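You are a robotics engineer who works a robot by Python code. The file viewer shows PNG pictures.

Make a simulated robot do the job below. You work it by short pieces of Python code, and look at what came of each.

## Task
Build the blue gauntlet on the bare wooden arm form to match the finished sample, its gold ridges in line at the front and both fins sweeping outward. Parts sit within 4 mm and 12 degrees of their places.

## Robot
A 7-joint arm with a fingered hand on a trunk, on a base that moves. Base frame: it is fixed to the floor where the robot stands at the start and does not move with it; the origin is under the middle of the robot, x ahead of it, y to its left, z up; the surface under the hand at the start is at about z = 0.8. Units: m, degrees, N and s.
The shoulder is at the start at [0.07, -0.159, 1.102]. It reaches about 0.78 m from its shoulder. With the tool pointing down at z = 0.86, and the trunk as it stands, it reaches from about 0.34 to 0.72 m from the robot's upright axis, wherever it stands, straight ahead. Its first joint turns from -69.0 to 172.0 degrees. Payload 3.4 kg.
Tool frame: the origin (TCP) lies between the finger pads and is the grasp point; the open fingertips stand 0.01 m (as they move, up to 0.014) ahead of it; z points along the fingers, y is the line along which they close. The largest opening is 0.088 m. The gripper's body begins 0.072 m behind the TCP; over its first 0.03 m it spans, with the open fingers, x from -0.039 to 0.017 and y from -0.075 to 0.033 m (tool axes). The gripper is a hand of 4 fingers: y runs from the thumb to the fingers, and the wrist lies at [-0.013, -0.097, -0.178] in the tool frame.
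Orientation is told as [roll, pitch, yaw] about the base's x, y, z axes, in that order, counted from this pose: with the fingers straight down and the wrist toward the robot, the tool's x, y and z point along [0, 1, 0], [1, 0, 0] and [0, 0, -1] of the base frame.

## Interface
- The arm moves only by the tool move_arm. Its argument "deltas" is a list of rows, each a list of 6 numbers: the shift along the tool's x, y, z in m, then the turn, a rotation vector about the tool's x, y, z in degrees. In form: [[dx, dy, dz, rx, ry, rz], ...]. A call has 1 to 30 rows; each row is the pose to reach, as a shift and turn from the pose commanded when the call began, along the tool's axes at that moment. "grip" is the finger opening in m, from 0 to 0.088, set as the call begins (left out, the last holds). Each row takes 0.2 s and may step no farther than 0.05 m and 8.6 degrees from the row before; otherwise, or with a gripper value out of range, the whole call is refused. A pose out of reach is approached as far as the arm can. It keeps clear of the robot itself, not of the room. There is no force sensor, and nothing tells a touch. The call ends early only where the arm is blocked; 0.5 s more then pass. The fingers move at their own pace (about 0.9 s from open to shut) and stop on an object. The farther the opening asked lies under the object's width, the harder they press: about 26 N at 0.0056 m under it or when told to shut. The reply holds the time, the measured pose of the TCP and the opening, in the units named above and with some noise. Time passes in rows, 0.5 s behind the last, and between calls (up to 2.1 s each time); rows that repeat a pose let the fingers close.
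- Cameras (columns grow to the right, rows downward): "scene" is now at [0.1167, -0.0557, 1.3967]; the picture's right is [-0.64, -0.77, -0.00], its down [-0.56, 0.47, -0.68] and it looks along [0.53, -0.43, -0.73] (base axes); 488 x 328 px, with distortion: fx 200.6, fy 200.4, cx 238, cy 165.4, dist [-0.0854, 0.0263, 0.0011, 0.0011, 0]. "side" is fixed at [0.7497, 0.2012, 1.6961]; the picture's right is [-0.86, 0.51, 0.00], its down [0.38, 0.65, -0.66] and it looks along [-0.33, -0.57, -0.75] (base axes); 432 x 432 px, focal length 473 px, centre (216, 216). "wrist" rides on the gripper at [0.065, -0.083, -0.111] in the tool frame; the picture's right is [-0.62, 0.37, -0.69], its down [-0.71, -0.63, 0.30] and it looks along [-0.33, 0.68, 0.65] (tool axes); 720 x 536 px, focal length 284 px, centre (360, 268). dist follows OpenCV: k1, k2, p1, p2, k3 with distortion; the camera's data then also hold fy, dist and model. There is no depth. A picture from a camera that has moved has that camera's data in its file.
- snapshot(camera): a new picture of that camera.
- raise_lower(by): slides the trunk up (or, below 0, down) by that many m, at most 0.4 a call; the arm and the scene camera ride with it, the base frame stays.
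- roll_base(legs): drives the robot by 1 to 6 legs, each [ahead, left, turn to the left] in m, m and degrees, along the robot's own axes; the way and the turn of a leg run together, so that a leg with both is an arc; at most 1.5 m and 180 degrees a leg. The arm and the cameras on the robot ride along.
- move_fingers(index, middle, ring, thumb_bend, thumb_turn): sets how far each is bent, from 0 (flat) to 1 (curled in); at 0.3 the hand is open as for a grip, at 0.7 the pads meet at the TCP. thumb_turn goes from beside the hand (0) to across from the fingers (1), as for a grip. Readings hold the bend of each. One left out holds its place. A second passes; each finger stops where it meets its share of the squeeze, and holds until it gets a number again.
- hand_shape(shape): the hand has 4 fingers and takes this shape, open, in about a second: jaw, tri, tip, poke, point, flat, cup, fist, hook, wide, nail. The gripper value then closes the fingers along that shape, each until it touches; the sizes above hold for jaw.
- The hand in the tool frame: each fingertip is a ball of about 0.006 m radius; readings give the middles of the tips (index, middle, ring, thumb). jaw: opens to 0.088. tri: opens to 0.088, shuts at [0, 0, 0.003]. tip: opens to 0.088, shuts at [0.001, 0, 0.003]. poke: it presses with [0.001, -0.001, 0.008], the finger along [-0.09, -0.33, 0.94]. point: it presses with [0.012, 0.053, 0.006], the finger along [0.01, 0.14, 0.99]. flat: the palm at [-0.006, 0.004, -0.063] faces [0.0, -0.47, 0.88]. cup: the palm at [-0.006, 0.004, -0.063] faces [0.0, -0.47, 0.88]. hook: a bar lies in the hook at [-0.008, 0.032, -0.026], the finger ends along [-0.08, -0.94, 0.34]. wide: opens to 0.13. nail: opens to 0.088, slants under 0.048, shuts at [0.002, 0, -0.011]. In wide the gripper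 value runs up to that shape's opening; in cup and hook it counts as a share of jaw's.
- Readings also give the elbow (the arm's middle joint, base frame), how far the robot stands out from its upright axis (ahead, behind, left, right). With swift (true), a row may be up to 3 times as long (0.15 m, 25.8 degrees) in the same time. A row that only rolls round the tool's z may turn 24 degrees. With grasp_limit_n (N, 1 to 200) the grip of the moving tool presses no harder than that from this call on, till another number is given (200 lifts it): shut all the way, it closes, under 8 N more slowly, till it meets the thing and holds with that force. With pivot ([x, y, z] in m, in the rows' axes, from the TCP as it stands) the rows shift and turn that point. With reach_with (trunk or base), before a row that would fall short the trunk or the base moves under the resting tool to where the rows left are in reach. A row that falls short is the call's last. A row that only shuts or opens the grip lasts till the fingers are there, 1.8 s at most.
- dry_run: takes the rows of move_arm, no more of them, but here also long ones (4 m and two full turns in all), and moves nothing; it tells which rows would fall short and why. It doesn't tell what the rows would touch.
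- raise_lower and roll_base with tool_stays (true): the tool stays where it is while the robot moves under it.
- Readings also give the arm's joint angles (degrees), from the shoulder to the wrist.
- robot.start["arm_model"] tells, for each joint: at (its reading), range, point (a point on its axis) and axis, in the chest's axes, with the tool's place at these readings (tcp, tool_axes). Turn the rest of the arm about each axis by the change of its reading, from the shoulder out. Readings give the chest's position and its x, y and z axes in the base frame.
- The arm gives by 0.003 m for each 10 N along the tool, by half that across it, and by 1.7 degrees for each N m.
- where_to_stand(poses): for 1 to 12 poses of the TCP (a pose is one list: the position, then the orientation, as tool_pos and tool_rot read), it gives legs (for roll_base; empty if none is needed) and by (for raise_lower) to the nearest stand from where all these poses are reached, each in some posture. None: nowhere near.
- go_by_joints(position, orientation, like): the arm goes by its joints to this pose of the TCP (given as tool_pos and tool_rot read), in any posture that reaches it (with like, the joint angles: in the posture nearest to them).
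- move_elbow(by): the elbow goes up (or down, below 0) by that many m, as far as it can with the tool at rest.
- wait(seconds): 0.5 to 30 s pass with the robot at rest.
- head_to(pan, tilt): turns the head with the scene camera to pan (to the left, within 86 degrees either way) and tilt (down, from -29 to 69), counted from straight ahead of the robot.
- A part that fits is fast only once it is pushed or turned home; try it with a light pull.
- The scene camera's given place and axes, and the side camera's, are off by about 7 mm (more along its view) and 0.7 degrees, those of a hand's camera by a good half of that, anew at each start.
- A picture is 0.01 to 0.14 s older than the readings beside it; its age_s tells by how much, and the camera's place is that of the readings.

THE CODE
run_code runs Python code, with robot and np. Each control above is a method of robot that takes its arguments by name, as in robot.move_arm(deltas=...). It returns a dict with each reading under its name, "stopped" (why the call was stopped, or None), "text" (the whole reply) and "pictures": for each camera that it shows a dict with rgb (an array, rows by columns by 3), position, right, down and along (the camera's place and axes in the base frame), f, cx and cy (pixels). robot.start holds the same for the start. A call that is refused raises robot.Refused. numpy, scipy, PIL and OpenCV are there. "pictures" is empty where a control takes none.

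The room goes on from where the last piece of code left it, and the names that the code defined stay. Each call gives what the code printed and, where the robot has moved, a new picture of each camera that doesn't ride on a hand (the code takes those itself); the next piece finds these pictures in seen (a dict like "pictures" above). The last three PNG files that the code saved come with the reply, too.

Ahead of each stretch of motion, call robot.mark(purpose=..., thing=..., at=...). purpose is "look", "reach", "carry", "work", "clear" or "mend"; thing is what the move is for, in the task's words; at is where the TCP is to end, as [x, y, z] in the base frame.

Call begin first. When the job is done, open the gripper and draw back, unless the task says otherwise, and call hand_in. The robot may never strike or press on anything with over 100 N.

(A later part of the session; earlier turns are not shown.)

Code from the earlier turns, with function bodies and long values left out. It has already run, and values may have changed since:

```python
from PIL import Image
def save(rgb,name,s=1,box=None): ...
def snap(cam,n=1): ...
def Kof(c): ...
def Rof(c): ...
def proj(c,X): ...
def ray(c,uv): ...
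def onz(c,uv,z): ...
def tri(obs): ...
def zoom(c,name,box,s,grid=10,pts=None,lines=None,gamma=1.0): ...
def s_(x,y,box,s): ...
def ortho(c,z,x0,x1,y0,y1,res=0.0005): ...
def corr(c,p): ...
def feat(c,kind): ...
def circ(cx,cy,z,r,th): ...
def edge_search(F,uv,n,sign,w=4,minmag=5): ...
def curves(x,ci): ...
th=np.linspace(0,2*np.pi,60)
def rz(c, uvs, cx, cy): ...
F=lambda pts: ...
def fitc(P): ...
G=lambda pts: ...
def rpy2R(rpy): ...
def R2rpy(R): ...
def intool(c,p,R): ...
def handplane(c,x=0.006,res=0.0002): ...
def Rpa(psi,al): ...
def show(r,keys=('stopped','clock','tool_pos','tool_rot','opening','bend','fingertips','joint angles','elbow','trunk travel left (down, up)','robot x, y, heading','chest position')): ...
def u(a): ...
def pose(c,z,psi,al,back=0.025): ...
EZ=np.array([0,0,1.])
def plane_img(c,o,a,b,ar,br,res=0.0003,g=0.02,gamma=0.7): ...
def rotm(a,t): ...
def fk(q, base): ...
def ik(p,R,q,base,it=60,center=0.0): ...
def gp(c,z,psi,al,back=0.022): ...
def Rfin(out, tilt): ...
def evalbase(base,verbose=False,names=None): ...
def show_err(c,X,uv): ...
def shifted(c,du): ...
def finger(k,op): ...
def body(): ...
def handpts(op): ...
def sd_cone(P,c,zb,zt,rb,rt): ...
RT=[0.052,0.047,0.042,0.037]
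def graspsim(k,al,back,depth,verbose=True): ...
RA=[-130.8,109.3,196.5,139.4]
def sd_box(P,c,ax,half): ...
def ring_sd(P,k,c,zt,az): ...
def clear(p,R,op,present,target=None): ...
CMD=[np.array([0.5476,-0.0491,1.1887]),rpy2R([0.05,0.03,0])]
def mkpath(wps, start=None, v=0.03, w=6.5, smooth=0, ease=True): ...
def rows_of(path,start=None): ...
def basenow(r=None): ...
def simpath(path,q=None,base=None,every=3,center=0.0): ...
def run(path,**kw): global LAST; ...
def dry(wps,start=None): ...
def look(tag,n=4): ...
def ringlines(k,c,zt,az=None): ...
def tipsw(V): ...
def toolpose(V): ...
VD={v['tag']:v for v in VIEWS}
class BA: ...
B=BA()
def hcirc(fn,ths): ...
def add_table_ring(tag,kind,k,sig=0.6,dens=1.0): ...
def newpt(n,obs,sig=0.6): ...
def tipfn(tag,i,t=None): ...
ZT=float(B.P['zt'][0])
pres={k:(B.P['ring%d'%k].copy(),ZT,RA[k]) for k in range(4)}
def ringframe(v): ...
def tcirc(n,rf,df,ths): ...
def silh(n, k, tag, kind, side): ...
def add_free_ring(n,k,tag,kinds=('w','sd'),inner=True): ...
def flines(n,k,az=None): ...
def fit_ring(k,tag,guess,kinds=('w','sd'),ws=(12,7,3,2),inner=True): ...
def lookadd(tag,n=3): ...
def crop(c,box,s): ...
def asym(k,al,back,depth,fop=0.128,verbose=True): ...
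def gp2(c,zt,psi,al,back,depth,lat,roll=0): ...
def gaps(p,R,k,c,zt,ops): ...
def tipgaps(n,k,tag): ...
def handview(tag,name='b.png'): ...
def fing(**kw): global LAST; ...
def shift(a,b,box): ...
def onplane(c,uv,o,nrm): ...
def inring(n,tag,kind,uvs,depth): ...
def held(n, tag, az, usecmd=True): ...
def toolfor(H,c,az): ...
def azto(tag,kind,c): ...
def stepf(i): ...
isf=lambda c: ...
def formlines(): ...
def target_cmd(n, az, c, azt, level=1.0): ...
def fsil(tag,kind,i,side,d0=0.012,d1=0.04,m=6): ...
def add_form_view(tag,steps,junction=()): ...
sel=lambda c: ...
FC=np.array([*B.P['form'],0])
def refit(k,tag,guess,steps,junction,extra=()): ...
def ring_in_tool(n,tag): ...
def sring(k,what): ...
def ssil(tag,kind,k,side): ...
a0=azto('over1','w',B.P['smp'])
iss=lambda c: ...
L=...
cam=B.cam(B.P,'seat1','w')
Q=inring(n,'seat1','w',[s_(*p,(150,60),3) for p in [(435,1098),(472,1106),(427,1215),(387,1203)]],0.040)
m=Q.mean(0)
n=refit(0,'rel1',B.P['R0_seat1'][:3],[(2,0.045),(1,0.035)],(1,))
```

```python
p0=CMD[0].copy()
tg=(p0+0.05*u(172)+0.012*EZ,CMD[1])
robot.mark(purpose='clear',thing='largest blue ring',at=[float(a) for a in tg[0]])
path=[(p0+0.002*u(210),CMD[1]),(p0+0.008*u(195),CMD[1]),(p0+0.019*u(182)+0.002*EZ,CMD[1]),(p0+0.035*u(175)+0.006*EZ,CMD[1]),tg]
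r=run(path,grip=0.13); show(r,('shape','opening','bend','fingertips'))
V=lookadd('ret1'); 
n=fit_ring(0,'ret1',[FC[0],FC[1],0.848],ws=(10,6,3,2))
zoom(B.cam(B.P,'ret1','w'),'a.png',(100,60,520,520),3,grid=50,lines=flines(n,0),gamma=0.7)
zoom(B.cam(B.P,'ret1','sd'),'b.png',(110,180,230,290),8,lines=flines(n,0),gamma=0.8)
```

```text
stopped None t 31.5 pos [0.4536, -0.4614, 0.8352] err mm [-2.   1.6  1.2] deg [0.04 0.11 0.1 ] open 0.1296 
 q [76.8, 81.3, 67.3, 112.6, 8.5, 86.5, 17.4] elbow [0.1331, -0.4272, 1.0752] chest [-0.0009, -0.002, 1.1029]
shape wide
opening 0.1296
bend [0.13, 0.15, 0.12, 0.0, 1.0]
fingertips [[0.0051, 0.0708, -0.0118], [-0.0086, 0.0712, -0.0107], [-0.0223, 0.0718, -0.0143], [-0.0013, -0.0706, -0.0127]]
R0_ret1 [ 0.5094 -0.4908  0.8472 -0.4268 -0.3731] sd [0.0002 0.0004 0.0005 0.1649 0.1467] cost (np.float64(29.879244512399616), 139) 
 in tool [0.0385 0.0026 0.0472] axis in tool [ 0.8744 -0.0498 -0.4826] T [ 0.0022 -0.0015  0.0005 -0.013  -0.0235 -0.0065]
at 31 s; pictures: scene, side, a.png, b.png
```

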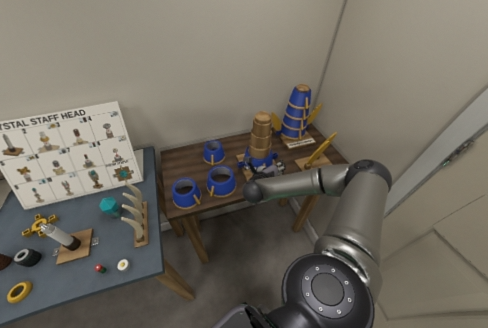

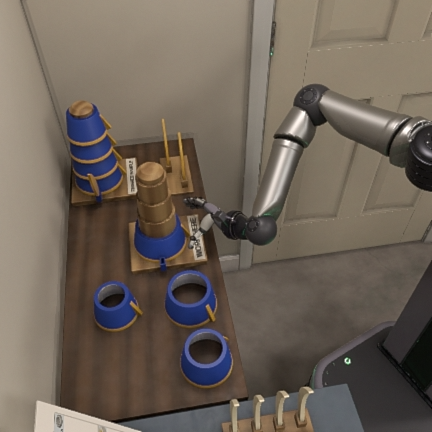

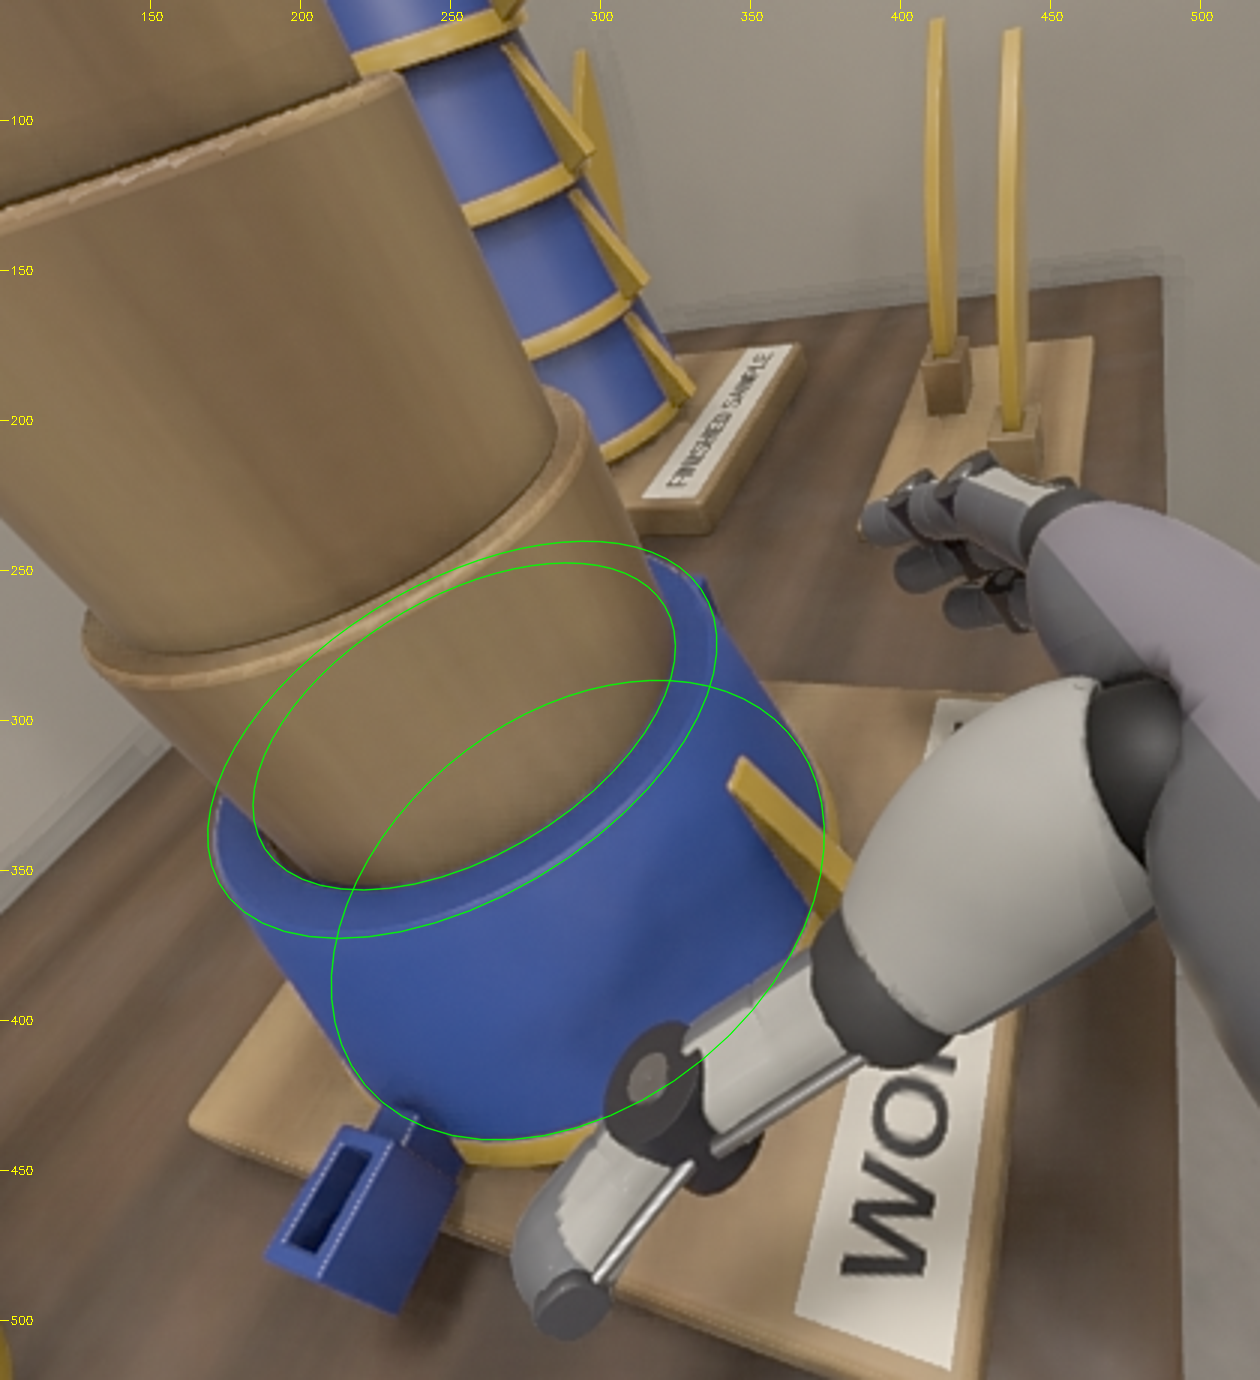

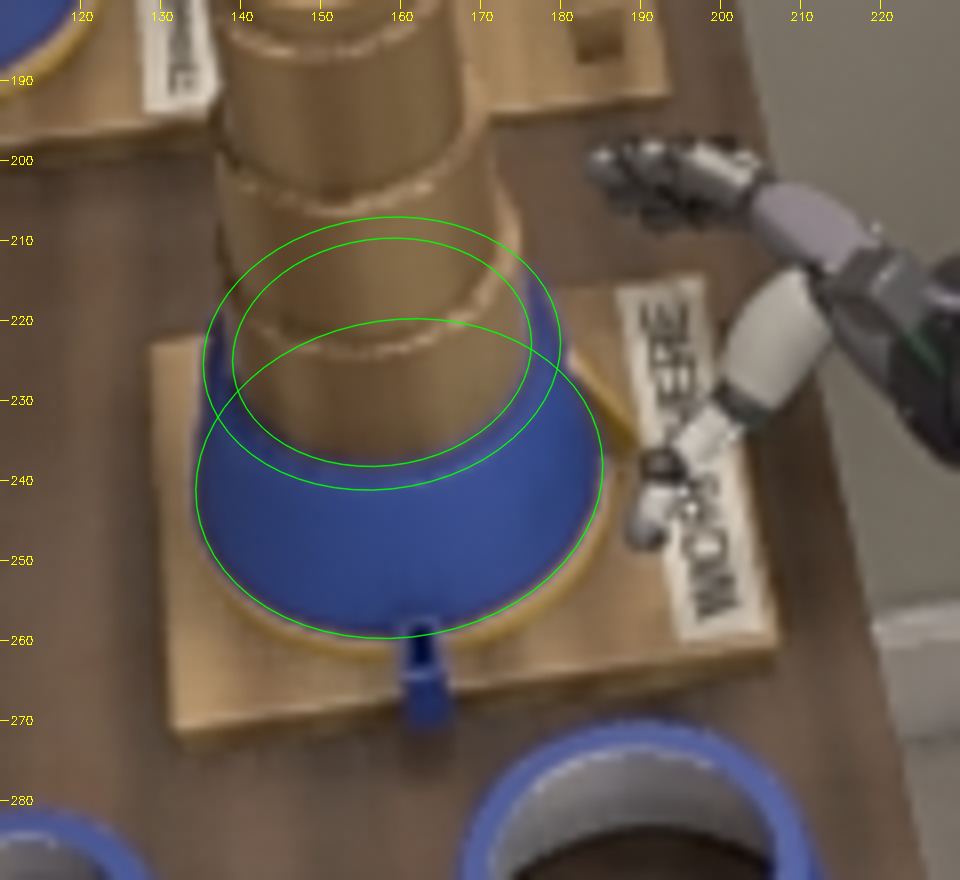

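```python
pres[0]=(FC[:2].copy(),0.847,159.0)
for al in (22,28):
    for psi in (-50,-42,-35,-28,-20):
        G=gp2(B.P['ring1'],ZT,psi,al,0.006,0.020,0.0175,1); print(al,psi,clear(*G,0.129,pres),'| at form',clear(*gp2(FC,0.9,psi+50,al,0.007,0.020,0.021,1),0.129,{0:pres[0]}))
G=gp2(B.P['ring1'],ZT,-42,22,0.006,0.020,0.0175,1); print(gaps(*G,1,B.P['ring1'],ZT,[0.13]*4))
for psi in (-48,-42,-35):
    G=gp2(B.P['ring1'],ZT,psi,24,0.006,0.020,0.0175,1); q=simpath(mkpath([G]),every=30)
```

```text
22 -50 {'ring2': 0, 'ridge2': 20, 'ring3': -8, 'ridge3': 6, 'table': 22} | at form {'ring1': 11, 'form': 4}
22 -42 {'ring2': 0, 'ridge2': 24, 'ring3': 7, 'ridge3': 19, 'table': 22} | at form {'ring1': 11, 'form': 4}
22 -35 {'ring2': 0, 'ridge2': 21, 'ring3': 2, 'ridge3': 30, 'table': 22} | at form {'ring1': 11, 'form': 4}
22 -28 {'ring2': 0, 'ridge2': 19, 'ring3': -1, 'ridge3': 34, 'table': 22} | at form {'ring1': 11, 'form': 4}
22 -20 {'ring2': 0, 'ridge2': 17, 'ring3': 1, 'ridge3': 27, 'table': 22} | at form {'ring1': 11, 'form': 4}
28 -50 {'ring2': 0, 'ridge2': 22, 'ring3': -1, 'ridge3': 13, 'table': 25} | at form {'ring1': 13, 'form': 4}
28 -42 {'ring2': 0, 'ridge2': 26, 'ring3': 8, 'ridge3': 24, 'table': 25} | at form {'ring1': 13, 'form': 4}
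28 -35 {'ring2': 0, 'ridge2': 23, 'ring3': 2, 'ridge3': 33, 'table': 25} | at form {'ring1': 13, 'form': 4}
28 -28 {'ring2': 0, 'ridge2': 20, 'ring3': -1, 'ridge3': 35, 'table': 25} | at form {'ring1': 13, 'form': 4}
28 -20 {'ring2': 0, 'ridge2': 18, 'ring3': 1, 'ridge3': 27, 'table': 25} | at form {'ring1': 13, 'form': 4}
{'i': (np.float64(1.1), -12, np.float64(2.7)), 'm': (np.float64(1.0), -26, np.float64(3.0)), 'r': (np.float64(2.1), -39, np.float64(3.0)), 't': (np.float64(19.1), -6, np.float64(1.0))}
0 [ 0.461 -0.451  0.832] [ 76.  77.  67. 110.  10.  90.  20.] err 0.000 marg 25 elbow [ 0.15 -0.43  1.07] wrist [ 0.36 -0.29  0.91]
6 [ 0.528 -0.306  0.807] [ 71.  35.  75.  79.  31. 115.  33.] err 0.004 marg 0 elbow [ 0.3  -0.3   1.02] wrist [ 0.48 -0.12  0.87]
7 [ 0.534 -0.294  0.805] [ 72.  30.  73.  75.  35. 115.  34.] err 0.004 marg 0 elbow [ 0.31 -0.28  1.02] wrist [ 0.49 -0.11  0.87]
0 [ 0.461 -0.451  0.832] [ 76.  77.  67. 111.  10.  89.  20.] err 0.000 marg 25 elbow [ 0.15 -0.43  1.07] wrist [ 0.36 -0.3   0.91]
7 [ 0.532 -0.293  0.805] [ 70.  35.  75.  81.  28. 115.  32.] err 0.001 marg 0 elbow [ 0.3  -0.3   1.01] wrist [ 0.47 -0.11  0.87]
0 [ 0.461 -0.451  0.832] [ 76.  78.  67. 111.  10.  89.  19.] err 0.000 marg 26 elbow [ 0.15 -0.43  1.07] wrist [ 0.35 -0.3   0.91]
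7 [ 0.53  -0.292  0.805] [ 70.  39.  74.  89.  23. 113.  30.] err 0.000 marg 2 elbow [ 0.29 -0.31  1.01] wrist [ 0.45 -0.12  0.87]
at 31 s; pictures: none, as the robot has not moved
```

```python
def lat_for(k,c,psi,al,back,depth,roll,fop,gap=0.0):
    for lat in np.arange(-0.01,0.05,0.0002):
        g=gaps(*gp2(c,ZT,psi,al,back,depth,lat,roll),k,c,ZT,[fop]*4)
        if min(g[f][0] for f in 'imr')<=gap*1000: return lat,g
lat,g=lat_for(1,B.P['ring1'],-27,25,0.008,0.020,1,0.12,0.0005); print(lat,g)
G2=gp2(B.P['ring1'],ZT,-27,25,0.008,0.020,lat,1)
print(clear(*G2,0.12,pres))
P,rad,t=finger('t',0.072); print('closed thumb to ridge',(ring_sd(P@G2[1].T+G2[0],1,*pres[1])['ridge']-rad).min())
pre2=(G2[0]-0.040*u(-27)+0.035*EZ-0.004*u(63),G2[1])
w1=(CMD[0]+0.035*u(150)+0.035*EZ,CMD[1])
path=mkpath([w1,pre2],v=0.028,smooth=1.2)
for p,R in path: print(np.round(p,3),clear(p,R,0.125,pres))
path2=mkpath([G2],start=pre2,v=0.014)
for p,R in path2: print(np.round(p,3),clear(p,R,0.12,pres))
simpath(path+path2); print(dry(path+path2))
```

```text
0.01220000000000006 {'i': (np.float64(0.4), -13, np.float64(2.8)), 'm': (np.float64(0.4), -27, np.float64(3.0)), 'r': (np.float64(1.6), -39, np.float64(3.0)), 't': (np.float64(13.9), -8, np.float64(1.5))}
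{'ring2': 0, 'ridge2': 14, 'ring3': 9, 'ridge3': 40, 'table': 22}
closed thumb to ridge 0.005749445514892888
[ 0.448 -0.459  0.843] {}
[ 0.437 -0.447  0.857] {}
[ 0.434 -0.431  0.863] {}
[ 0.439 -0.41   0.863] {}
[ 0.447 -0.386  0.859] {'ring2': 35}
[ 0.456 -0.363  0.855] {'ring2': 30}
[ 0.464 -0.339  0.851] {'ring2': 26}
[ 0.473 -0.316  0.846] {'ring2': 27, 'ridge2': 37}
[ 0.482 -0.293  0.842] {'ring2': 38, 'ring3': 36}
[ 0.486 -0.281  0.84 ] {'ring2': 35, 'ring3': 26, 'ridge3': 37}
[ 0.491 -0.283  0.836] {'ring2': 27, 'ring3': 23, 'ridge3': 35}
[ 0.5   -0.287  0.827] {'ring2': 17, 'ridge2': 33, 'ring3': 15, 'ridge3': 32}
[ 0.509 -0.29   0.818] {'ring2': 9, 'ridge2': 25, 'ring3': 11, 'ridge3': 33, 'table': 35}
[ 0.519 -0.294  0.81 ] {'ring2': 3, 'ridge2': 18, 'ring3': 9, 'ridge3': 37, 'table': 27}
[ 0.523 -0.296  0.805] {'ring2': 0, 'ridge2': 14, 'ring3': 9, 'ridge3': 40, 'table': 22}
0 [ 0.448 -0.459  0.843] [ 77.  82.  67. 114.   8.  87.  17.] err 0.000 marg 27 elbow [ 0.13 -0.43  1.08] wrist [ 0.34 -0.31  0.92]
3 [ 0.439 -0.41   0.863] [ 78.  80.  68. 123.  10.  99.  18.] err 0.000 marg 15 elbow [ 0.14 -0.43  1.08] wrist [ 0.33 -0.25  0.94]
6 [ 0.464 -0.339  0.851] [ 75.  63.  70. 118.  15. 111.  25.] err 0.000 marg 4 elbow [ 0.21 -0.4   1.06] wrist [ 0.36 -0.18  0.92]
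8 [ 0.482 -0.293  0.842] [ 75.  52.  70. 112.  19. 115.  29.] err 0.006 marg 0 elbow [ 0.25 -0.36  1.04] wrist [ 0.38 -0.13  0.91]
9 [ 0.486 -0.281  0.84 ] [ 77.  48.  67. 111.  22. 115.  31.] err 0.009 marg 0 elbow [ 0.27 -0.35  1.05] wrist [ 0.38 -0.12  0.91]
10 [ 0.491 -0.283  0.836] [ 77.  47.  66. 109.  23. 115.  32.] err 0.002 marg 0 elbow [ 0.27 -0.35  1.05] wrist [ 0.39 -0.12  0.9 ]
12 [ 0.509 -0.29   0.818] [ 76.  45.  66. 102.  22. 111.  31.] err 0.000 marg 4 elbow [ 0.28 -0.34  1.04] wrist [ 0.41 -0.13  0.88]
14 [ 0.523 -0.296  0.805] [ 75.  43.  65.  97.  22. 108.  31.] err 0.000 marg 7 elbow [ 0.28 -0.33  1.03] wrist [ 0.42 -0.13  0.87]
every row is in reach
fingertips at the last pose, as now bent (base frame): [[0.483, -0.352, 0.815], [0.478, -0.351, 0.802], [0.469, -0.347, 0.791], [0.545, -0.226, 0.813]]
at 31 s; pictures: scene, side
```

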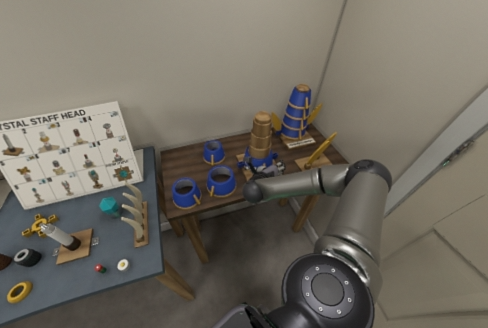

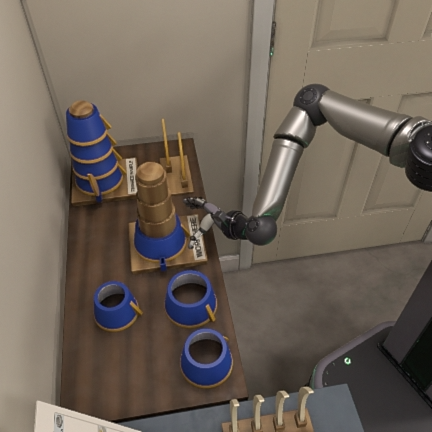

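```python
robot.mark(purpose='reach',thing='second blue ring',at=[float(a) for a in G2[0]])
pre2=(G2[0]-0.034*u(-27)+0.028*EZ-0.004*u(63),Rpa(-21,25)@rotm(EZ,np.radians(1)))
path=mkpath([w1,pre2],v=0.028,smooth=1.2)
print([min(clear(p,R,0.125,pres).values(),default=99) for p,R in path]); simpath(path,every=4)
r=run(path,grip=0.12); show(r,('shape','opening','bend','fingertips'))
V=lookadd('pre2')
n=fit_ring(1,'pre2',[*B.P['ring1'],ZT],ws=(8,4,2)); print(B.P['ring1'])
zoom(B.cam(B.P,'pre2','w'),'a.png',(100,130,520,536),3,grid=50,lines=flines(n,1,RA[1]),gamma=0.7)
```

```text
[99, 99, 99, 99, 33, 26, 21, 23, 34, 24]
0 [ 0.448 -0.459  0.843] [ 77.  82.  67. 114.   8.  87.  17.] err 0.000 marg 27 elbow [ 0.13 -0.43  1.08] wrist [ 0.34 -0.31  0.92]
4 [ 0.449 -0.387  0.856] [ 77.  75.  68. 122.  10. 101.  20.] err 0.000 marg 14 elbow [ 0.16 -0.42  1.07] wrist [ 0.34 -0.24  0.93]
8 [ 0.487 -0.295  0.836] [ 73.  55.  70. 114.  13. 111.  26.] err 0.000 marg 3 elbow [ 0.24 -0.37  1.04] wrist [ 0.37 -0.15  0.9 ]
9 [ 0.491 -0.284  0.833] [ 73.  52.  70. 112.  13. 112.  26.] err 0.000 marg 2 elbow [ 0.25 -0.36  1.04] wrist [ 0.37 -0.13  0.9 ]
stopped None t 34.0 pos [0.4897, -0.2827, 0.8347] err mm [-1.6  1.1  1.4] deg [ 0.33 -0.24 -0.28] open 0.1205 
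 q [70.5, 52.5, 72.6, 113.0, 11.9, 113.2, 25.0] elbow [0.2462, -0.3646, 1.0316] chest [0.0001, -0.002, 1.1048]
shape wide
opening 0.1205
bend [0.18, 0.19, 0.17, 0.0, 1.0]
fingertips [[0.0053, 0.0646, -0.0084], [-0.0093, 0.0657, -0.0069], [-0.0226, 0.0653, -0.0103], [0.0005, -0.0656, -0.009]]
R1_pre2 [ 0.5249 -0.3098  0.8257  0.0741  0.1036] sd [0.0002 0.0003 0.0004 0.1335 0.1471] cost (np.float64(36.07378933078803), 201) 
 in tool [0.0093 0.0121 0.0408] axis in tool [ 0.9076 -0.0207 -0.4194] T [ 0.0016 -0.0019  0.0007 -0.0316 -0.0251 -0.0081]
[ 0.525  -0.3102]
at 34 s; pictures: scene, side, a.png
```

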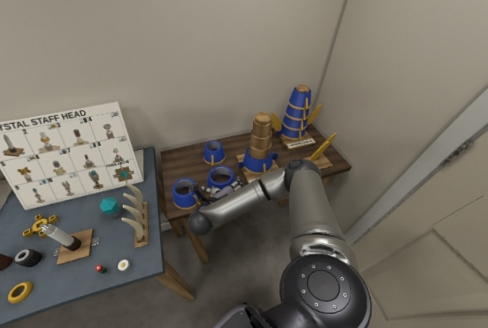

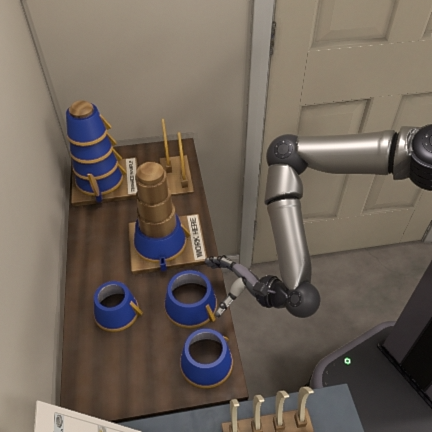

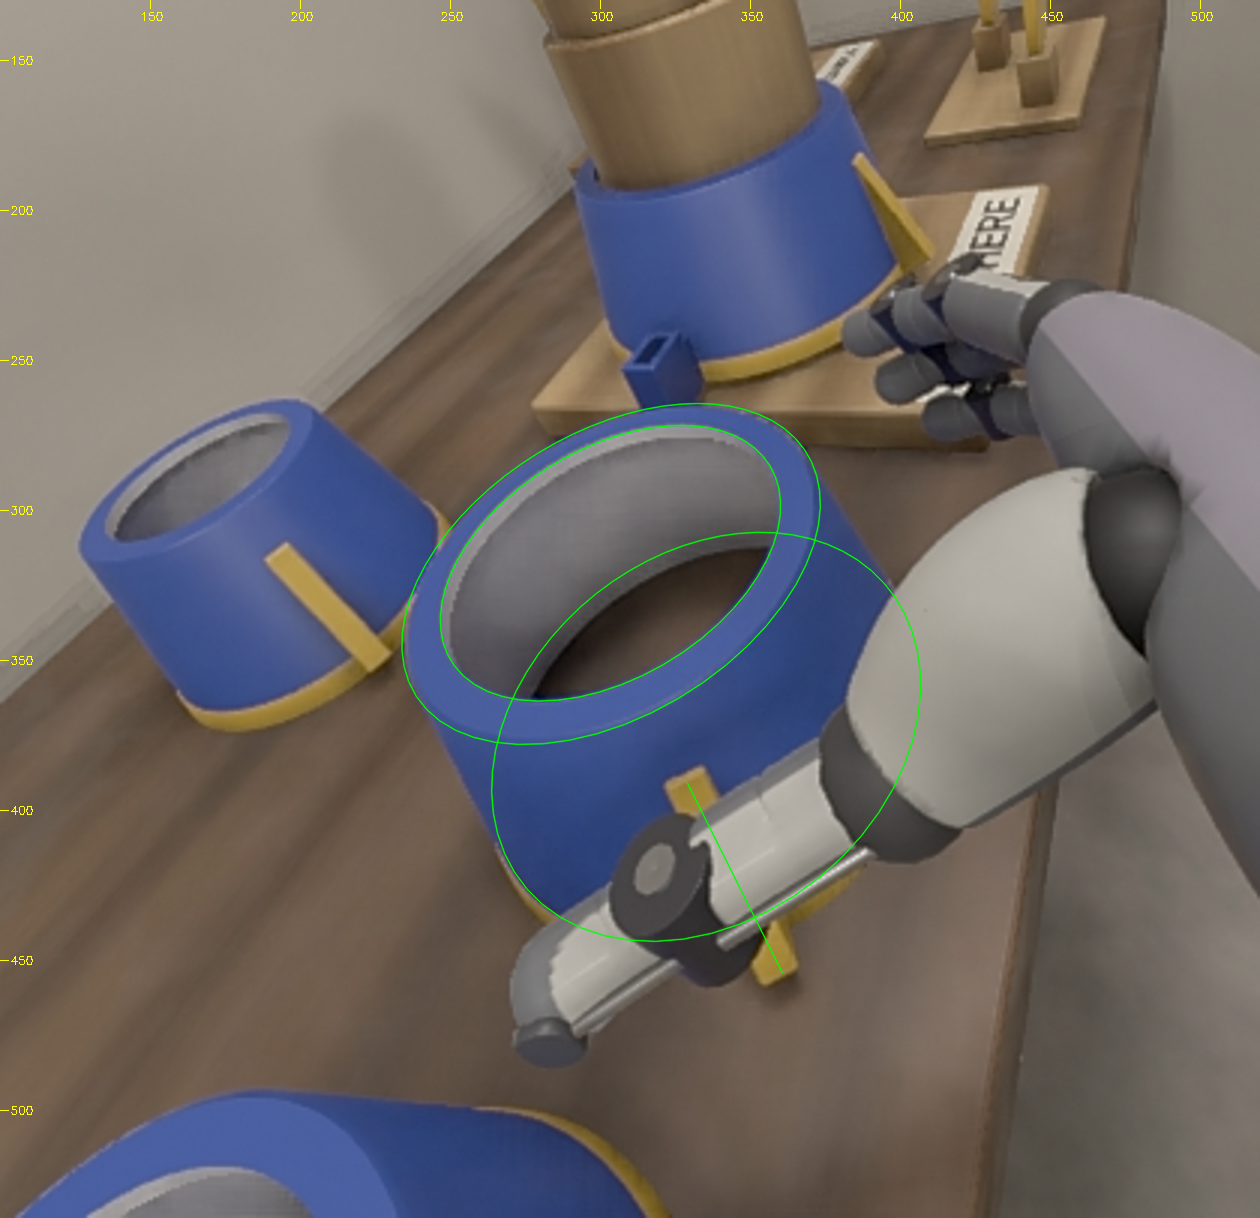

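```python
RA[1]=108.8
def offnow(tag): return B.tool(B.P,tag)[0]-CMD[0]
OFF=offnow('pre2'); print(OFF)
c2=B.P['R1_pre2'][:2]
G2=gp2(c2,ZT,-27,25,0.008,0.020,0.0122,1)
path=mkpath([(G2[0]-OFF-0.012*u(-27)+0.008*EZ-0.003*u(63),G2[1]),(G2[0]-OFF,G2[1])],v=0.013,smooth=0.7)
print([clear(p+OFF,R,0.12,pres).get('ring2') for p,R in path])
r=run(path)
V=lookadd('at2',2)
r=fing(thumb_bend=0.7,thumb_turn=0.97)
V=lookadd('grip2')
n=fit_ring(1,'at2',[*c2,ZT],ws=(8,4,2)); tipgaps(n,1,'at2')
n=fit_ring(1,'grip2',[*c2,ZT],ws=(14,8,4,2)); tipgaps(n,1,'grip2')
a,b=[VD[t]['w'] for t in('at2','grip2')]
Image.fromarray(np.hstack([crop(q,(230,200,480,470),3) for q in(a,b)])).save('a.png'); handview('grip2')
```

```text
[-0.0001  0.0002  0.0015]
[20, 14, 9, 3, 0]
stopped None t 35.4 pos [0.5224, -0.2937, 0.8056] err mm [-1.   1.8  1.7] deg [0.17 0.13 0.03] open 0.1205 
 q [68.2, 45.1, 74.4, 97.6, 15.7, 109.9, 26.3] elbow [0.2689, -0.3384, 1.016] chest [0.0004, -0.0018, 1.1048]
stopped None
clock 37.0
tool_pos [0.5223, -0.2934, 0.8051]
opening 0.0894
bend [0.14, 0.16, 0.15, 0.13, 0.97]
fingertips [[0.0049, 0.069, -0.0111], [-0.0096, 0.0696, -0.0087], [-0.0228, 0.0691, -0.0115], [0.0026, -0.034, 0.0042]]
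R1_at2 [ 0.5257 -0.3098  0.8251  0.124   0.0994] sd [0.0002 0.0003 0.0004 0.1108 0.1278] cost (np.float64(30.70873713914379), 203) 
 in tool [0.0216 0.0122 0.0002] axis in tool [ 0.9064 -0.0152 -0.4222] T [ 0.     -0.0011  0.0008 -0.002   0.006  -0.0005]
  depth 11.9 gap 5.7 az 227
  depth 25.8 gap 5.5 az 222
  depth 36.4 gap 6.7 az 214
  depth 14.0 gap 30.9 az 75
R1_grip2 [ 0.5231 -0.318   0.8252  0.7622 -0.5767] sd [0.0002 0.0003 0.0004 0.1085 0.1287] cost (np.float64(28.69448588228222), 215) 
 in tool [0.0236 0.0206 0.0011] axis in tool [ 0.904   0.0012 -0.4274] T [ 0.0009 -0.0012  0.0006 -0.013   0.006   0.0068]
  depth 11.6 gap 3.5 az 221
  depth 25.8 gap 3.1 az 218
  depth 36.5 gap 4.8 az 210
  depth 20.4 gap 4.8 az 69
at 37 s; pictures: scene, side, a.png, b.png
```

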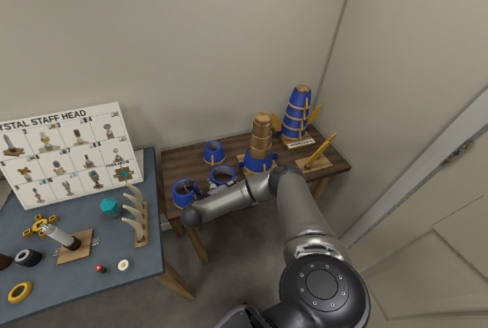

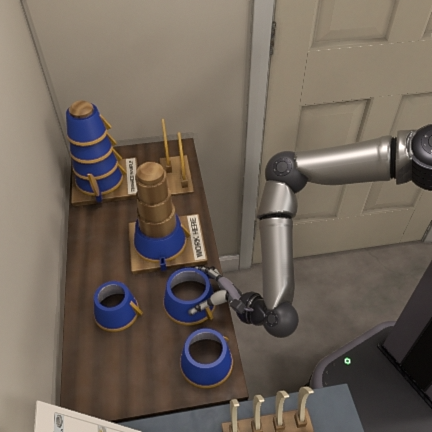

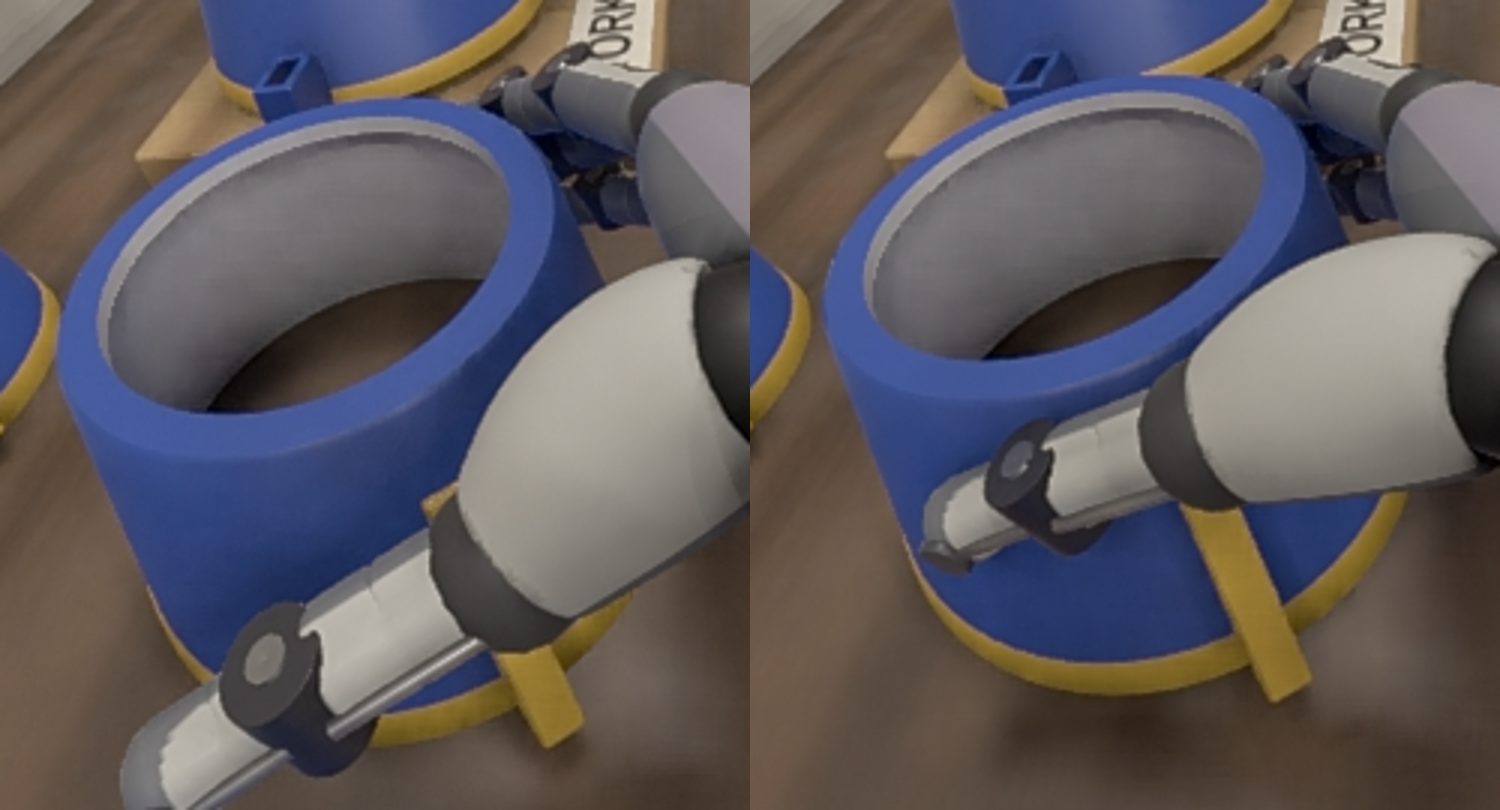

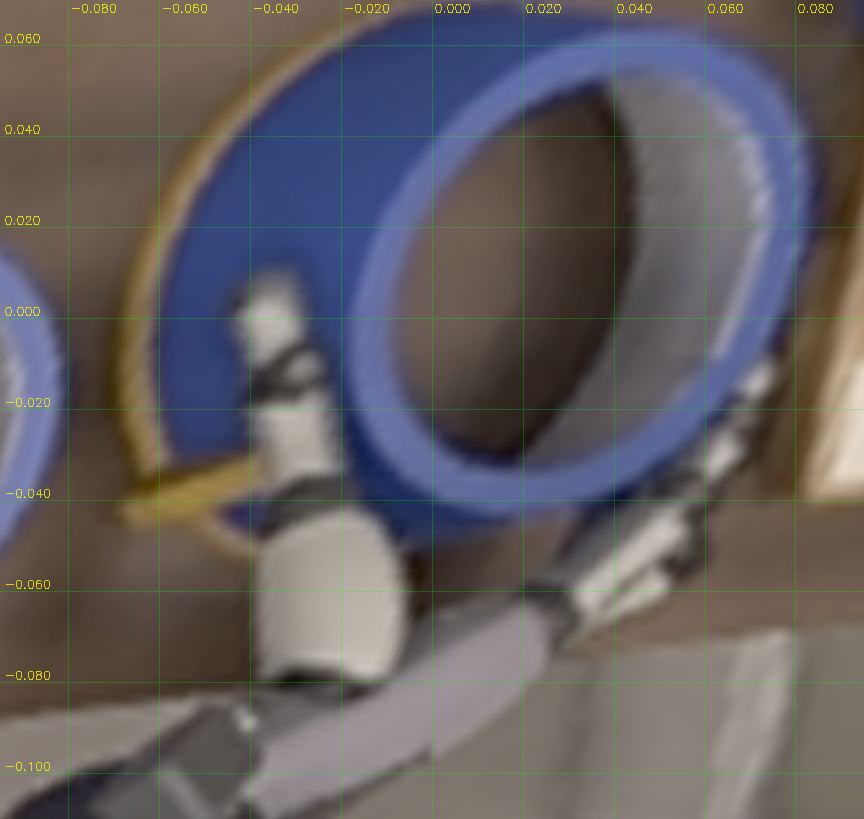

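```python
def ridge_az(n,tag,uvs,depth=0.0590):
    Q=inring(n,tag,'w',uvs,depth); m=Q.mean(0); a=np.degrees(np.arctan2(m[1],m[0])); print('ridge az %.1f r %.4f width %.4f'%(a,np.hypot(*m[:2]),np.linalg.norm(Q[0]-Q[-1]))); return a
az=ridge_az(n,'grip2',[(230+525/3,200+702/3),(230+560/3,200+680/3)])
H=held(n,'grip2',az); c0=B.P[n][:3]; dirn=(c0-FC)*[1,1,0]; dirn/=np.linalg.norm(dirn)
AZF=159.0
wps=[toolfor(H,c0+0.05*EZ,az+1),toolfor(H,FC+0.165*dirn+1.0*EZ,az+20),toolfor(H,FC+0.115*dirn+1.108*EZ,az+36),toolfor(H,FC+1.11*EZ,AZF),toolfor(H,FC+1.018*EZ,AZF)]
path=mkpath(wps,v=0.028,w=5,smooth=1.2); print(len(path)); simpath(path)
def ringclear(k,c):
    t=np.linspace(0,2*np.pi,48); P=np.vstack([circ(c[0],c[1],c[2]-d,rr,t) for d,rr in [(0.066,RT[k]+0.012),(0.066,RT[k]+0.008),(0.033,RT[k]+0.005),(0.0025,RT[k]-0.0085)]])
    return round(1000*min(sd_cone(P,FC,0.76,z,rr,rr)[0].min() for z,rr in[(0.841,0.0476),(0.894,0.0427),(0.947,0.0378),(1.0005,0.033),(1.0127,0.0275),(1.021,0.02)]))
for p,R in path:
    c=p+R@H[0]; print(np.round(c,3),'ring-form',ringclear(1,c),clear(p,R,0.12,{k:pres[k] for k in(0,2,3)}))
print(dry(path))
```

```text
ridge az 106.6 r 0.0688 width 0.0066
20
0 [ 0.523 -0.295  0.817] [ 69.  46.  74.  99.  16. 110.  25.] err 0.000 marg 4 elbow [ 0.27 -0.34  1.02] wrist [ 0.42 -0.13  0.88]
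3 [ 0.519 -0.299  0.897] [ 79.  57.  75. 115.  15. 110.  15.] err 0.000 marg 4 elbow [ 0.24 -0.38  1.07] wrist [ 0.4  -0.15  0.96]
6 [ 0.514 -0.309  0.976] [ 90.  72.  76. 128.  14. 100.  -1.] err 0.000 marg 14 elbow [ 0.18 -0.42  1.1 ] wrist [ 0.36 -0.19  1.04]
9 [ 0.507 -0.341  1.049] [ 99.  88.  82. 133.  22.  82. -20.] err 0.000 marg 11 elbow [ 0.11 -0.44  1.11] wrist [ 0.34 -0.25  1.11]
12 [ 0.499 -0.397  1.088] [104. 102.  87. 126.  35.  59. -42.] err 0.000 marg 17 elbow [ 0.04 -0.44  1.1 ] wrist [ 0.31 -0.34  1.15]
15 [ 0.491 -0.468  1.08 ] [101. 108.  89. 111.  58.  36. -72.] err 0.000 marg 32 elbow [ 0.01 -0.43  1.09] wrist [ 0.3  -0.45  1.14]
18 [ 0.49  -0.479  1.011] [100. 109.  77. 109.  48.  23. -65.] err 0.000 marg 35 elbow [ 0.01 -0.43  1.09] wrist [ 0.3  -0.46  1.07]
19 [ 0.49  -0.479  0.997] [101. 109.  74. 108.  44.  21. -62.] err 0.000 marg 35 elbow [ 0.01 -0.43  1.08] wrist [ 0.3  -0.46  1.06]
[ 0.523 -0.319  0.838] ring-form 68 {'ring3': 11, 'table': 34}
[ 0.523 -0.319  0.865] ring-form 68 {'ring3': 23}
[ 0.523 -0.32   0.892] ring-form 67 {}
[ 0.523 -0.322  0.918] ring-form 66 {}
[ 0.523 -0.324  0.945] ring-form 68 {}
[ 0.522 -0.326  0.971] ring-form 66 {}
[ 0.522 -0.331  0.997] ring-form 66 {}
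[ 0.521 -0.339  1.022] ring-form 58 {}
[ 0.521 -0.35   1.046] ring-form 52 {}
[ 0.52  -0.361  1.07 ] ring-form 41 {}
[ 0.519 -0.373  1.091] ring-form 36 {}
[ 0.517 -0.391  1.104] ring-form 28 {}
[ 0.515 -0.414  1.109] ring-form 22 {}
[ 0.513 -0.44   1.109] ring-form 22 {}
[ 0.511 -0.465  1.109] ring-form 23 {}
[ 0.509 -0.483  1.101] ring-form 29 {}
[ 0.508 -0.492  1.084] ring-form 27 {'form': 38}
[ 0.508 -0.493  1.058] ring-form 22 {'form': 22}
[ 0.508 -0.493  1.031] ring-form 19 {'form': 15}
[ 0.508 -0.493  1.018] ring-form 11 {'form': 13}
every row is in reach
fingertips at the last pose, as now bent (base frame): [[0.511, -0.543, 1.007], [0.508, -0.545, 0.994], [0.499, -0.548, 0.982], [0.48, -0.444, 0.999]]
at 37 s; pictures: scene, side
```

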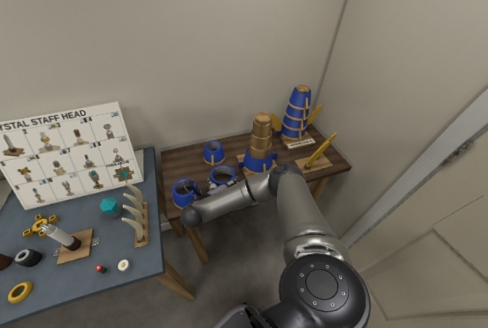

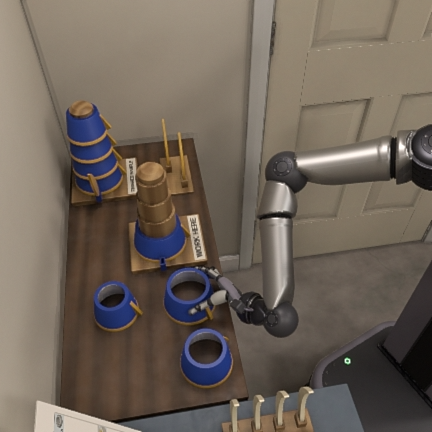

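```python
robot.mark(purpose='carry',thing='second blue ring',at=[float(a) for a in toolfor(H,FC+0.9*EZ,AZF)[0]])
r=run(path); show(r,('opening','fingertips'))
V=lookadd('over2'); p,R=B.tool(B.P,'over2')
def add_top_view(tag):
    a0=azto(tag,'w',FC)
    B.curve(tag,'w',hcirc(lambda P:(*P['form'],P['plug'][1],P['plug'][0]),a0+np.linspace(-1.0,1.0,20)),'lum',-1,0.5,3,name='form_plug')
n=fit_ring(1,'over2',p+R@H[0],ws=(10,5,3,2)); tipgaps(n,1,'over2')
print('off',B.P[n][:2]-FC[:2],'cmd off',offnow('over2'))
zoom(B.cam(B.P,'over2','w'),'a.png',(200,150,520,500),4,grid=50,lines=flines(n,1,AZF)+formlines()[3:5],gamma=0.7)
zoom(B.cam(B.P,'over2','sd'),'b.png',(100,130,230,280),7,lines=flines(n,1,AZF),gamma=0.8)
```

```text
stopped None t 42.1 pos [0.4888, -0.4769, 0.9967] err mm [-0.8  1.7 -0.4] deg [ 0.07  0.25 -0.22] open 0.0889 
 q [102.3, 109.5, 73.9, 109.4, 44.4, 23.0, -62.6] elbow [0.005, -0.4318, 1.0809] chest [0.0002, -0.0021, 1.102]
opening 0.0889
fingertips [[0.0046, 0.0684, -0.0105], [-0.0096, 0.0696, -0.0087], [-0.0228, 0.0691, -0.0115], [-0.0007, -0.0352, 0.0058]]
R1_over2 [ 0.5074 -0.4904  1.0138 -3.2583  0.7651] sd [0.0002 0.0003 0.0004 0.1223 0.1188] cost (np.float64(34.86149162261139), 215) 
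 in tool [0.0198 0.0189 0.0027] axis in tool [ 0.917  -0.0476 -0.3961] T [ 0.0006 -0.0008  0.0004 -0.007  -0.019  -0.0011]
  depth 11.0 gap 3.8 az 275
  depth 24.8 gap 3.4 az 271
  depth 35.8 gap 4.2 az 263
  depth 17.4 gap 5.7 az 120
off [-0.0009  0.0021] cmd off [-0.0001  0.0008 -0.    ]
at 42 s; pictures: scene, side, a.png, b.png
```

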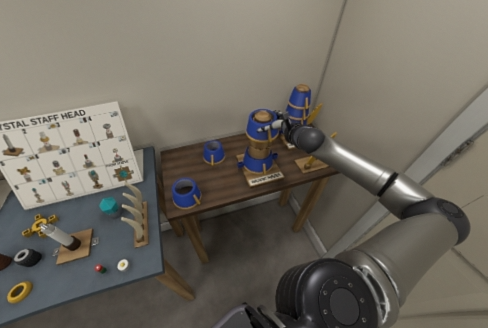

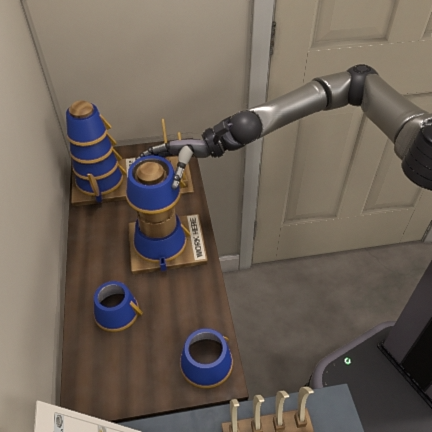

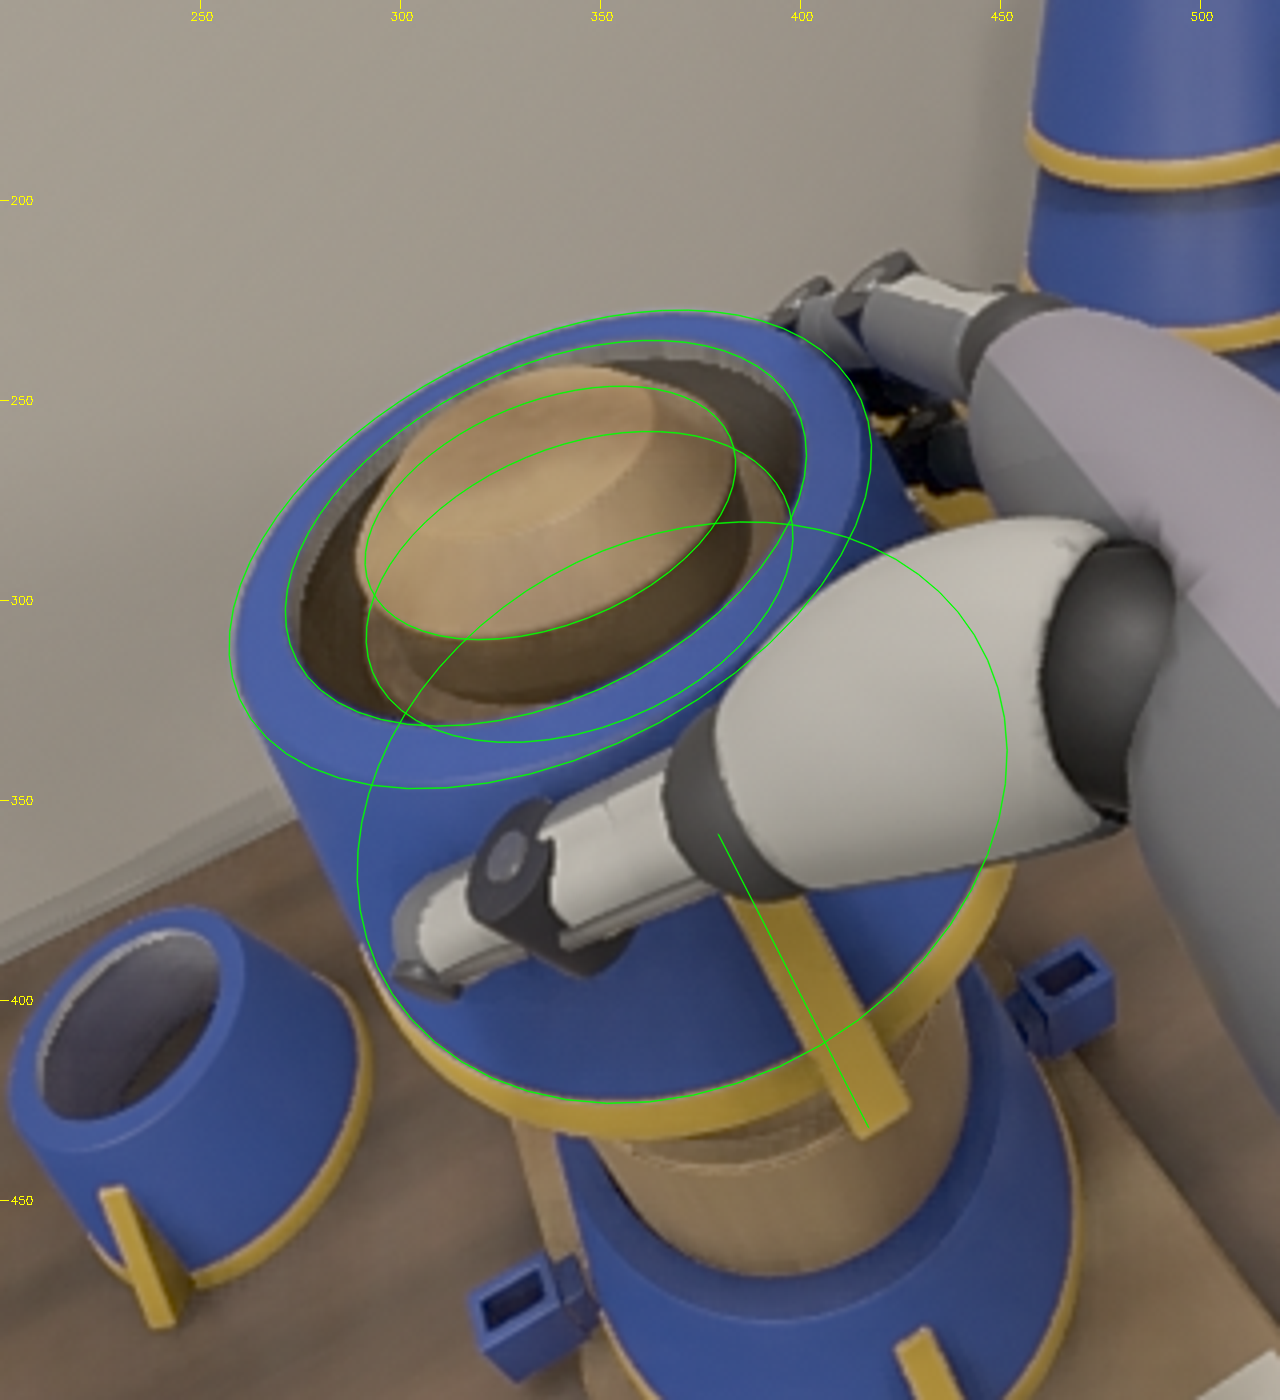

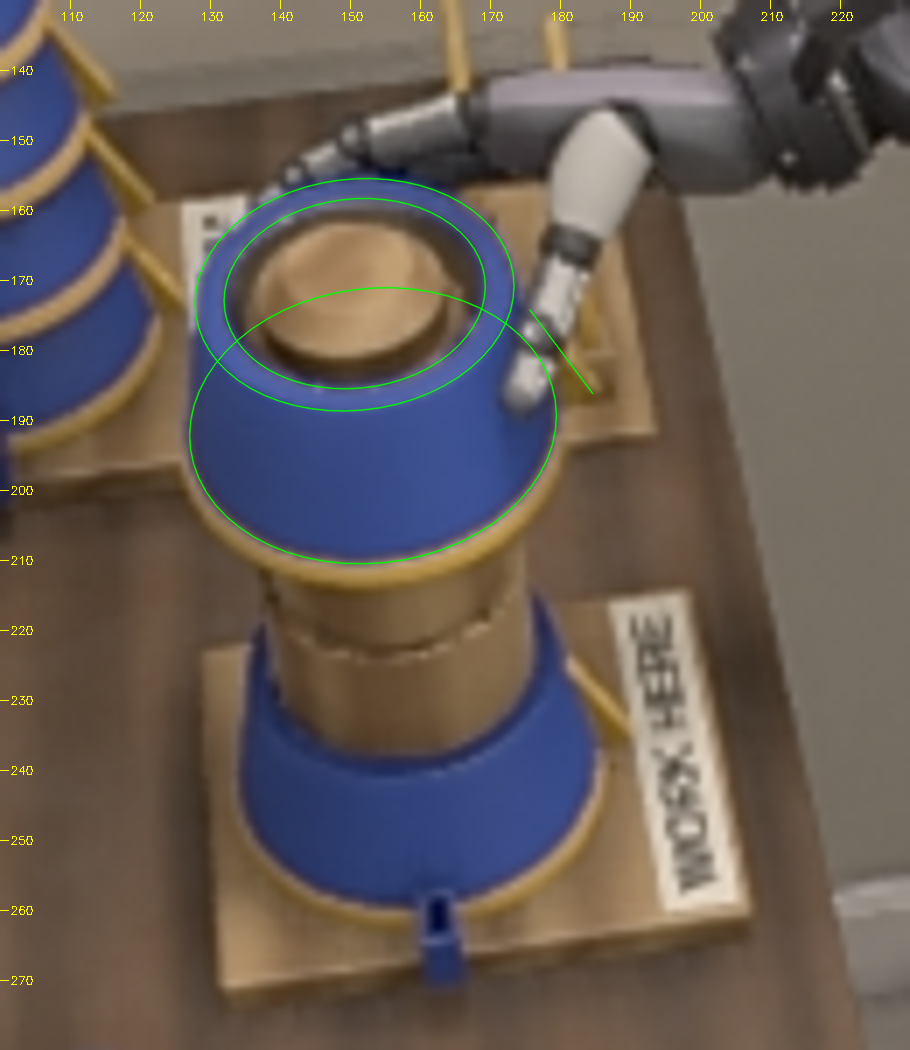

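```python
az=ridge_az(n,'over2',[s_(863,1140,(200,150),4),s_(910,1105,(200,150),4)])
H=held(n,'over2',az)
t1=target_cmd(n,az,FC+1.008*EZ,AZF); tg=target_cmd(n,az,FC+0.958*EZ,AZF)
r=run([t1]+mkpath([tg],start=t1,v=0.018))
V=lookadd('low2'); p,R=B.tool(B.P,'low2')
n=refit(1,'low2',p+R@H[0],[(3,0.035)],(2,)); tipgaps(n,1,'low2'); B.resid(B.P,lambda c:c['tag']=='low2',True)
zoom(B.cam(B.P,'low2','w'),'a.png',(200,100,520,480),3,grid=50,lines=flines(n,1,AZF)+formlines()[2:5],gamma=0.7)
```

```text
ridge az 160.9 r 0.0687 width 0.0072
stopped None t 43.6 pos [0.4897, -0.4776, 0.9434] err mm [-1.5  1.6  1.6] deg [-0.21  0.1   0.06] open 0.0889 
 q [113.0, 109.7, 56.0, 107.0, 25.4, 18.6, -45.1] elbow [0.0104, -0.4313, 1.0586] chest [0.0001, -0.0021, 1.102]
R1_low2 [ 0.5074 -0.4926  0.9596 -0.3331 -0.4643] sd [0.0002 0.0003 0.0004 0.1361 0.1467] cost (np.float64(26.232862297266685), 152) 
 in tool [0.02   0.0188 0.0024] axis in tool [ 0.9147 -0.0504 -0.401 ] T [ 0.0011 -0.0011  0.0005 -0.0093 -0.0288 -0.0008]
(np.float64(41.35166888409874), 175) ring [ 0.507  -0.4929  0.9589 -0.2754 -0.4758] off mm [-1.4 -0.3] T [ 0.0005 -0.0013  0.     -0.0236 -0.0498 -0.0041]
  depth 11.2 gap 3.8 az 273
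  depth 24.9 gap 3.4 az 269
  depth 35.9 gap 4.2 az 262
  depth 17.5 gap 5.7 az 119
low2 w R1_low2 n 33/54 med 0.01 mad 0.12
low2 w R1_low2 n 5/24 med 0.55 mad 0.55
low2 w R1_low2 n 21/30 med -0.05 mad 0.06
low2 w R1_low2 n 5/10 med -0.57 mad 0.57
low2 w R1_low2 n 10/10 med -0.39 mad 0.39
low2 sd R1_low2 n 26/36 med 0.13 mad 0.15
low2 sd R1_low2 n 5/16 med -0.06 mad 0.14
low2 sd R1_low2 n 20/20 med 0.07 mad 0.07
low2 sd R1_low2 n 7/10 med 0.31 mad 0.34
low2 sd R1_low2 n 10/10 med -0.46 mad 0.46
low2 w form_sil3+1 n 4/10 med 0.68 mad 0.68
low2 w form_sil3-1 n 10/10 med 0.08 mad 0.09
low2 w form_j2 n 8/20 med 0.22 mad 0.22
at 44 s; pictures: scene, side, a.png
```

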